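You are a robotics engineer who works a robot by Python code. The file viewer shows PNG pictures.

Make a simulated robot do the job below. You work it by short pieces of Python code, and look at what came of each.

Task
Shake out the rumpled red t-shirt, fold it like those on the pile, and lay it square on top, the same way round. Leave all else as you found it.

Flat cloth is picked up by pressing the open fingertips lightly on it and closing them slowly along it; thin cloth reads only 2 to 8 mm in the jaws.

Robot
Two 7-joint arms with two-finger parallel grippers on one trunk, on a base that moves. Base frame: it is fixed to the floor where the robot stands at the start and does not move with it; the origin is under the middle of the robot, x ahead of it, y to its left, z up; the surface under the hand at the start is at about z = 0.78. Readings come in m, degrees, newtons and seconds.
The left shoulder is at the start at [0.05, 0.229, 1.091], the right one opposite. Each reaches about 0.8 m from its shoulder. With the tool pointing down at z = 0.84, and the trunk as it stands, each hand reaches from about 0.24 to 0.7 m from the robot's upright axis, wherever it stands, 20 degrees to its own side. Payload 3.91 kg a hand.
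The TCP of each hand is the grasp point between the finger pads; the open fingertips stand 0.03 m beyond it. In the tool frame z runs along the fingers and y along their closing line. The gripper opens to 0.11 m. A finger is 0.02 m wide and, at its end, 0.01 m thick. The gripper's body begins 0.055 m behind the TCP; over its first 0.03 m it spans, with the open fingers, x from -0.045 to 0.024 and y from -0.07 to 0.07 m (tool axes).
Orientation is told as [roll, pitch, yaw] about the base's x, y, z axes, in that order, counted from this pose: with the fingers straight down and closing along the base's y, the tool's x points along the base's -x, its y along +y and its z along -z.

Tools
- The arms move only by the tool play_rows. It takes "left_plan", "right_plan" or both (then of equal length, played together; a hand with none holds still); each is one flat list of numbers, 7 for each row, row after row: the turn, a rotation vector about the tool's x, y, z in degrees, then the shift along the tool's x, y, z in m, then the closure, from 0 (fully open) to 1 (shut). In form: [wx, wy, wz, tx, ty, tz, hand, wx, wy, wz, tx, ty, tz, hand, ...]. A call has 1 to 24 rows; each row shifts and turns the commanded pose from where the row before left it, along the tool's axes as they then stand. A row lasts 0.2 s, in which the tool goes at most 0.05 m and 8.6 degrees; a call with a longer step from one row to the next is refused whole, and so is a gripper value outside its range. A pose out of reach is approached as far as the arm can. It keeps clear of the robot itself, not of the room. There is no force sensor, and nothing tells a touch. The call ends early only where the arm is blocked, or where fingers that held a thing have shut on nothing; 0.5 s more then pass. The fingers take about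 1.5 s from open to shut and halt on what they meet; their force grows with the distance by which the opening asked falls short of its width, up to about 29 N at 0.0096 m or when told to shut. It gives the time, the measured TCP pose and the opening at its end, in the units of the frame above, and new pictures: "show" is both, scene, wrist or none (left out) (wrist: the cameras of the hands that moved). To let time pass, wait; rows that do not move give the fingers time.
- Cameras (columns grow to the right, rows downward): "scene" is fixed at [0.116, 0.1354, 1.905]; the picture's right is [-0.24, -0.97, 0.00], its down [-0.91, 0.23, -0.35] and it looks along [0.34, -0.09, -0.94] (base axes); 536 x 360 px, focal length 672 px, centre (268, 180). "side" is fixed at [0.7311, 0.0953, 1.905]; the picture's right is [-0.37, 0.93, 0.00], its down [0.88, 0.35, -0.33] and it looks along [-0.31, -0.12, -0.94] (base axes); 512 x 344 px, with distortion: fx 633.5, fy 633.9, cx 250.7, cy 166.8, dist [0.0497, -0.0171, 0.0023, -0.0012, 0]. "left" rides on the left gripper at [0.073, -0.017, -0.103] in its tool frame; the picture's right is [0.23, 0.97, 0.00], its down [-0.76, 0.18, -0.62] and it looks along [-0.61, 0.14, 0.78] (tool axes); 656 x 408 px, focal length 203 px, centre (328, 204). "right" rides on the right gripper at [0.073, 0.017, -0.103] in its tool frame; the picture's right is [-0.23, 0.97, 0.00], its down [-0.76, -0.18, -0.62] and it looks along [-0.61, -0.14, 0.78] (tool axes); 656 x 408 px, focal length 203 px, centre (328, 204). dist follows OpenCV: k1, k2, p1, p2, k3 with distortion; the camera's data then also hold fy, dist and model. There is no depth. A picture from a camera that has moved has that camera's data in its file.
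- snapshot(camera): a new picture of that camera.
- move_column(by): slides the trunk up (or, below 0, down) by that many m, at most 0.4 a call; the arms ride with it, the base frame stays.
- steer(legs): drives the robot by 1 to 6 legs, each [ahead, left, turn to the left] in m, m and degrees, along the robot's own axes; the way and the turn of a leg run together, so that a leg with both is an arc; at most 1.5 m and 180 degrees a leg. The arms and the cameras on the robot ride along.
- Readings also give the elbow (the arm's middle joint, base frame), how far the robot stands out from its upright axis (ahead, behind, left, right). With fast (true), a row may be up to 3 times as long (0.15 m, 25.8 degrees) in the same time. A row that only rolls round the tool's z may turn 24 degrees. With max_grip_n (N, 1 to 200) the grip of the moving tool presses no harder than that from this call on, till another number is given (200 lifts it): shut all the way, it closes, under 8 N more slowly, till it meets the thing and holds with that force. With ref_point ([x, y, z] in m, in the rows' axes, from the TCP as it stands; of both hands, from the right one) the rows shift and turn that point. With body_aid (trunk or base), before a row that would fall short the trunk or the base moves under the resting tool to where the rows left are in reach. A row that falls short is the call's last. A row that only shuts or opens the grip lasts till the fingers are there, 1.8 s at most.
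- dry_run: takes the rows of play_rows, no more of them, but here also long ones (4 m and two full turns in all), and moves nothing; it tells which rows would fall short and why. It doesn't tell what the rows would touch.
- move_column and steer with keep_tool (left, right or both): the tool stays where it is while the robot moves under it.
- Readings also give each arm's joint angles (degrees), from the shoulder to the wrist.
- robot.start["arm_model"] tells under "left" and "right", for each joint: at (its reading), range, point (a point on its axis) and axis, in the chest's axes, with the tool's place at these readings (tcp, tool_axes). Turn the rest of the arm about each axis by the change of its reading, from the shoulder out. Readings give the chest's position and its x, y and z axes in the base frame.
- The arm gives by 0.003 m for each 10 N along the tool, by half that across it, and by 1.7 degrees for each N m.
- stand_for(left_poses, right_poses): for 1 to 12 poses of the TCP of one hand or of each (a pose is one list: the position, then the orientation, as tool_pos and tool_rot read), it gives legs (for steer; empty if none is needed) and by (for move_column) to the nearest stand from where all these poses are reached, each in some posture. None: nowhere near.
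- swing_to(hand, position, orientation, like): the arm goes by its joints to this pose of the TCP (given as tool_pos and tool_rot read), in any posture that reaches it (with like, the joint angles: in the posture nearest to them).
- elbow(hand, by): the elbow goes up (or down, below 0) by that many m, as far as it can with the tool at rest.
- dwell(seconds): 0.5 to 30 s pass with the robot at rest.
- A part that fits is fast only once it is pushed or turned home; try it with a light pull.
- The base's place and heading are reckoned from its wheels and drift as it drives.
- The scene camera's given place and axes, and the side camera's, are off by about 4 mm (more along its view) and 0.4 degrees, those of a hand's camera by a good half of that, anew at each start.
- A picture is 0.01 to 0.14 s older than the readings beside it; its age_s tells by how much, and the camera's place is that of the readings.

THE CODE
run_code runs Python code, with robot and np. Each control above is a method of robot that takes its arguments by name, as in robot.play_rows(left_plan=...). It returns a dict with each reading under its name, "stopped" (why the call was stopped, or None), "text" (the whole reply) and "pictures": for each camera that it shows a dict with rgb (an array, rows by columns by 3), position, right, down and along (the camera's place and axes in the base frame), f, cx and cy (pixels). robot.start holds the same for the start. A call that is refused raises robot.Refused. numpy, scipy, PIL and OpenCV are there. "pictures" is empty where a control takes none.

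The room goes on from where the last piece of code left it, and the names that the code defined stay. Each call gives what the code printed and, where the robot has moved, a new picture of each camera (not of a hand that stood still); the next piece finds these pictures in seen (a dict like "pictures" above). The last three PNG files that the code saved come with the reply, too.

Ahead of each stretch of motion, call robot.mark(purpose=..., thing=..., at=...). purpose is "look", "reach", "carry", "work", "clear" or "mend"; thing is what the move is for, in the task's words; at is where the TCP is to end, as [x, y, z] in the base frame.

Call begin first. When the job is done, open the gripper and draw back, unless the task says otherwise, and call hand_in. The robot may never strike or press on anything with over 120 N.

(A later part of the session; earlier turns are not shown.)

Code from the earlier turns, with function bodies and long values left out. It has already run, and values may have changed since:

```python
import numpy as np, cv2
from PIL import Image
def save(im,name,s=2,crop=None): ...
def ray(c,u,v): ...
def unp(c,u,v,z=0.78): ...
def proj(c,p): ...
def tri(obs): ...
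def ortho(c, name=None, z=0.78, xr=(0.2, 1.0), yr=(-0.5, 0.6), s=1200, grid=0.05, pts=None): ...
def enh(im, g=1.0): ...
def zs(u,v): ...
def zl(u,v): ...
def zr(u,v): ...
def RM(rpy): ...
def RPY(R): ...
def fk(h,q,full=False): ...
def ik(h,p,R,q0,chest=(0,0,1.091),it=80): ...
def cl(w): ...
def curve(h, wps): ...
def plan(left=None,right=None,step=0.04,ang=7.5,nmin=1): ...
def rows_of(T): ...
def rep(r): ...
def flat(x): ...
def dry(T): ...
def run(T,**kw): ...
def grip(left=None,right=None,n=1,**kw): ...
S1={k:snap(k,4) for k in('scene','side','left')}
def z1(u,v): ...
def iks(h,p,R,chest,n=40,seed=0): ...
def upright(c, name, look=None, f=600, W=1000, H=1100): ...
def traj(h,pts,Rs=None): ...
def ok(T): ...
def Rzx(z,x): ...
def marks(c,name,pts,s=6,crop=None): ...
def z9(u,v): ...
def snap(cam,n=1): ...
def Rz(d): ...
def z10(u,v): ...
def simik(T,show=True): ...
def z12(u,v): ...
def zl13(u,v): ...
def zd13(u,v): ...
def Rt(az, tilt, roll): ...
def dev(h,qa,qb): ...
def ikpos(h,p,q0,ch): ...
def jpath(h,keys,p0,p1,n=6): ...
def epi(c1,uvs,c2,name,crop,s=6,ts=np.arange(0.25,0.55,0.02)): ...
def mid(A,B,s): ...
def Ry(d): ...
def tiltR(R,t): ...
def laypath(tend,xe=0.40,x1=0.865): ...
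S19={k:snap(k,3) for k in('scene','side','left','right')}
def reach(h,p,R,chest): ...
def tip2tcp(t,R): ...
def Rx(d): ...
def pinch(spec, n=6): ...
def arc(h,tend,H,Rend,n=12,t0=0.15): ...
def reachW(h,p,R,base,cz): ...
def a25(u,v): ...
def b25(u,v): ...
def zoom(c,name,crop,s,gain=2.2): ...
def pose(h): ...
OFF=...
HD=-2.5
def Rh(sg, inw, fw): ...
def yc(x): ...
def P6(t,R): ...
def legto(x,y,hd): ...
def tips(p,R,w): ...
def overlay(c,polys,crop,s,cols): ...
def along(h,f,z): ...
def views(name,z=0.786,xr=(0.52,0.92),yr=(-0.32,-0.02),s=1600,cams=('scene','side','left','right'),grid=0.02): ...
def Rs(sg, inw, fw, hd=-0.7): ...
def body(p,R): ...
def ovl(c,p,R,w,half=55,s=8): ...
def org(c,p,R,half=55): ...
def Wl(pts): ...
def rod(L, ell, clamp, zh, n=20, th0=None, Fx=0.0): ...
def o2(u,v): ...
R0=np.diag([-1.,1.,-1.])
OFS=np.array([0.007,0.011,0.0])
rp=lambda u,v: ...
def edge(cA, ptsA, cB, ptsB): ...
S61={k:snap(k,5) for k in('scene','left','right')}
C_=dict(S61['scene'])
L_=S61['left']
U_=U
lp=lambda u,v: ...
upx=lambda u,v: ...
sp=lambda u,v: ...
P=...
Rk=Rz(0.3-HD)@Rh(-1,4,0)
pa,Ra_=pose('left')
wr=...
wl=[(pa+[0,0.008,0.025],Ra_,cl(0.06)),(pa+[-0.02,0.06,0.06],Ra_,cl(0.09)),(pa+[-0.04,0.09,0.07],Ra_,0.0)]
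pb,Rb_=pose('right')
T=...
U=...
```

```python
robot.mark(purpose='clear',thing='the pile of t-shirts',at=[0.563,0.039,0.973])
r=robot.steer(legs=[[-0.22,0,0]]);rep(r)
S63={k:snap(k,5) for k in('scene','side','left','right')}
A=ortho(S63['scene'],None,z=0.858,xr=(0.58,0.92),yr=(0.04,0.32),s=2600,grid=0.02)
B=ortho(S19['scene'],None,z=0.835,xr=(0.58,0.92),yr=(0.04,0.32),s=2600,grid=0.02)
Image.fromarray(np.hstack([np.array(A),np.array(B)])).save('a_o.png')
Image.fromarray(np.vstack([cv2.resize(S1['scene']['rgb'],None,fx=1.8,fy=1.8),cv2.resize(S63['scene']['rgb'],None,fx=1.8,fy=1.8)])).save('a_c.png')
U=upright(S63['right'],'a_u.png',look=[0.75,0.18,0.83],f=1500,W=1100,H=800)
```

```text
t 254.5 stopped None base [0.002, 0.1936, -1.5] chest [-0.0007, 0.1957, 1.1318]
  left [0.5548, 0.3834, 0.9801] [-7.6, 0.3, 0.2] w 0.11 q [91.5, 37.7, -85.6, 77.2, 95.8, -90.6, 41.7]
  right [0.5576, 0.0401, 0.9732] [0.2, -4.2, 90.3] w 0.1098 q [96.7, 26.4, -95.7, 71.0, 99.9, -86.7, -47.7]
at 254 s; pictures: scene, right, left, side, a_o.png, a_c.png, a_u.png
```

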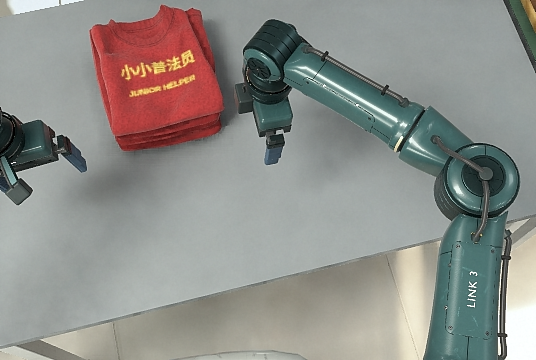

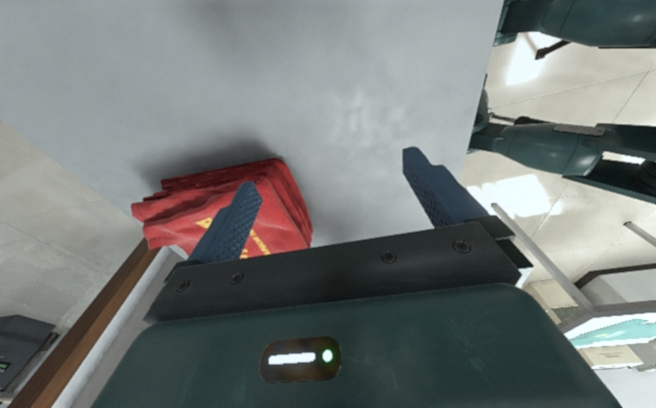

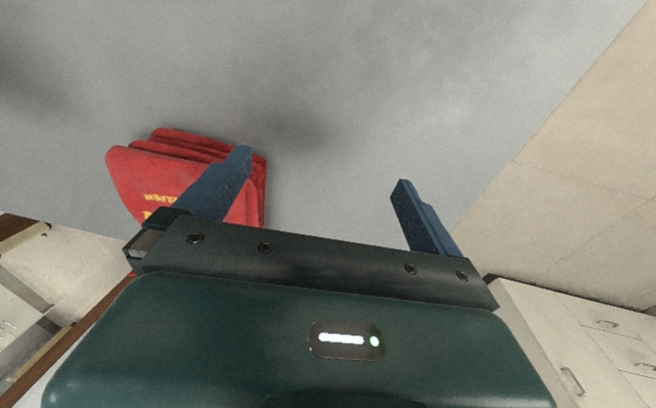

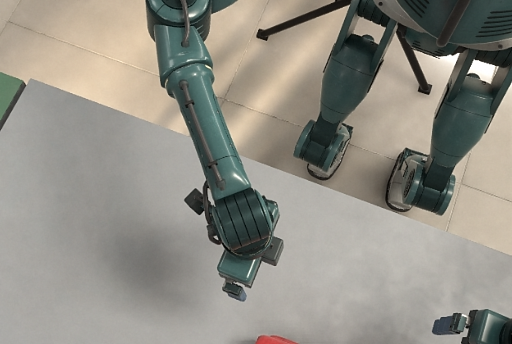

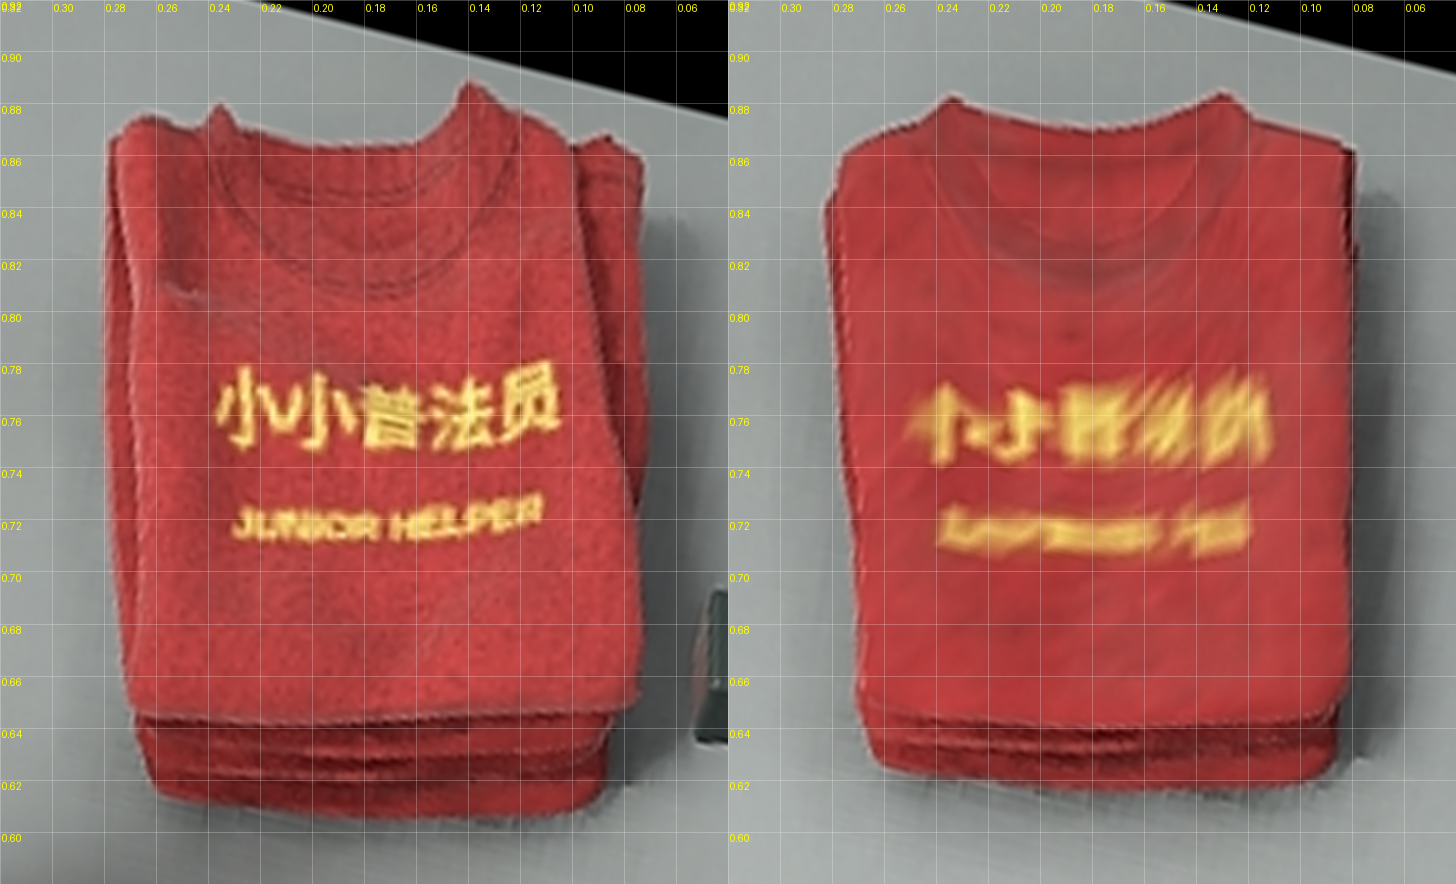

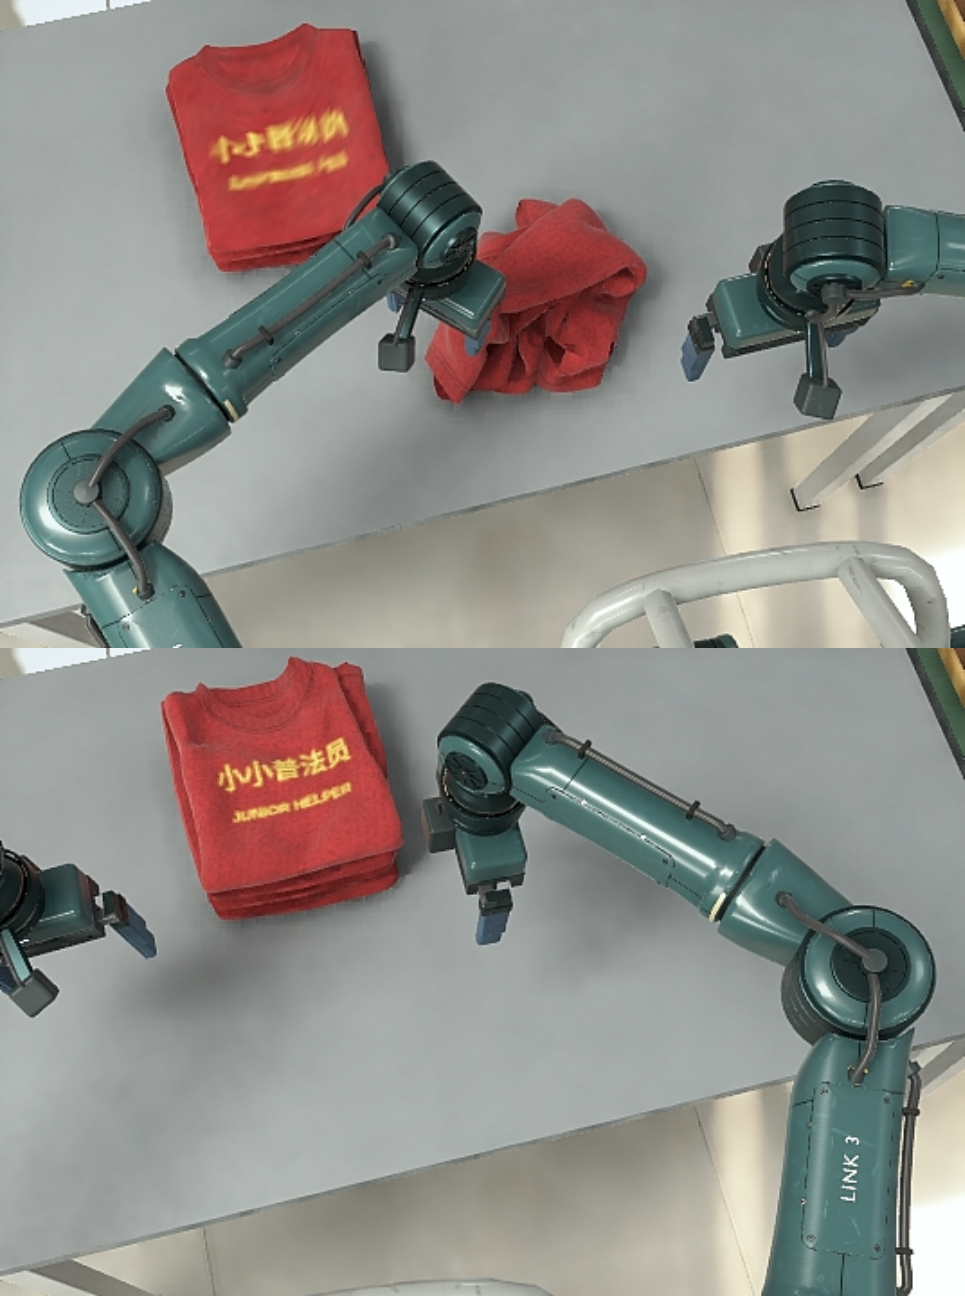

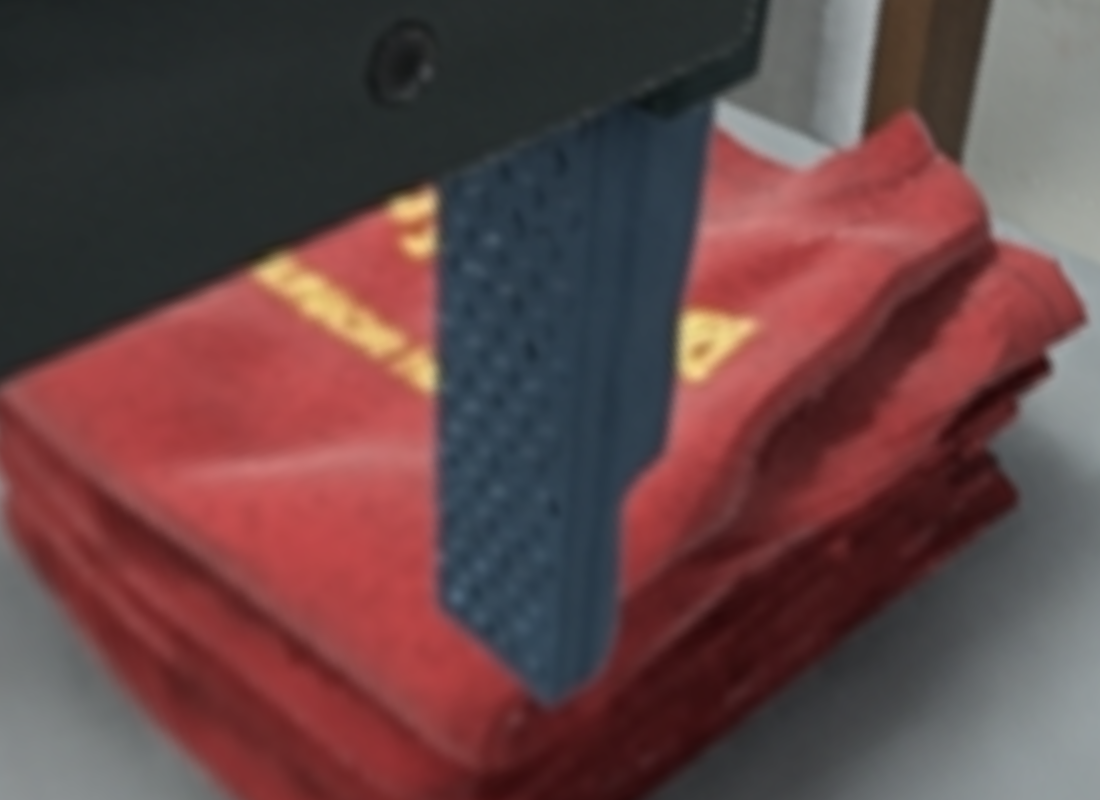

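Request:
hand_in()

```text
Handed in.
```

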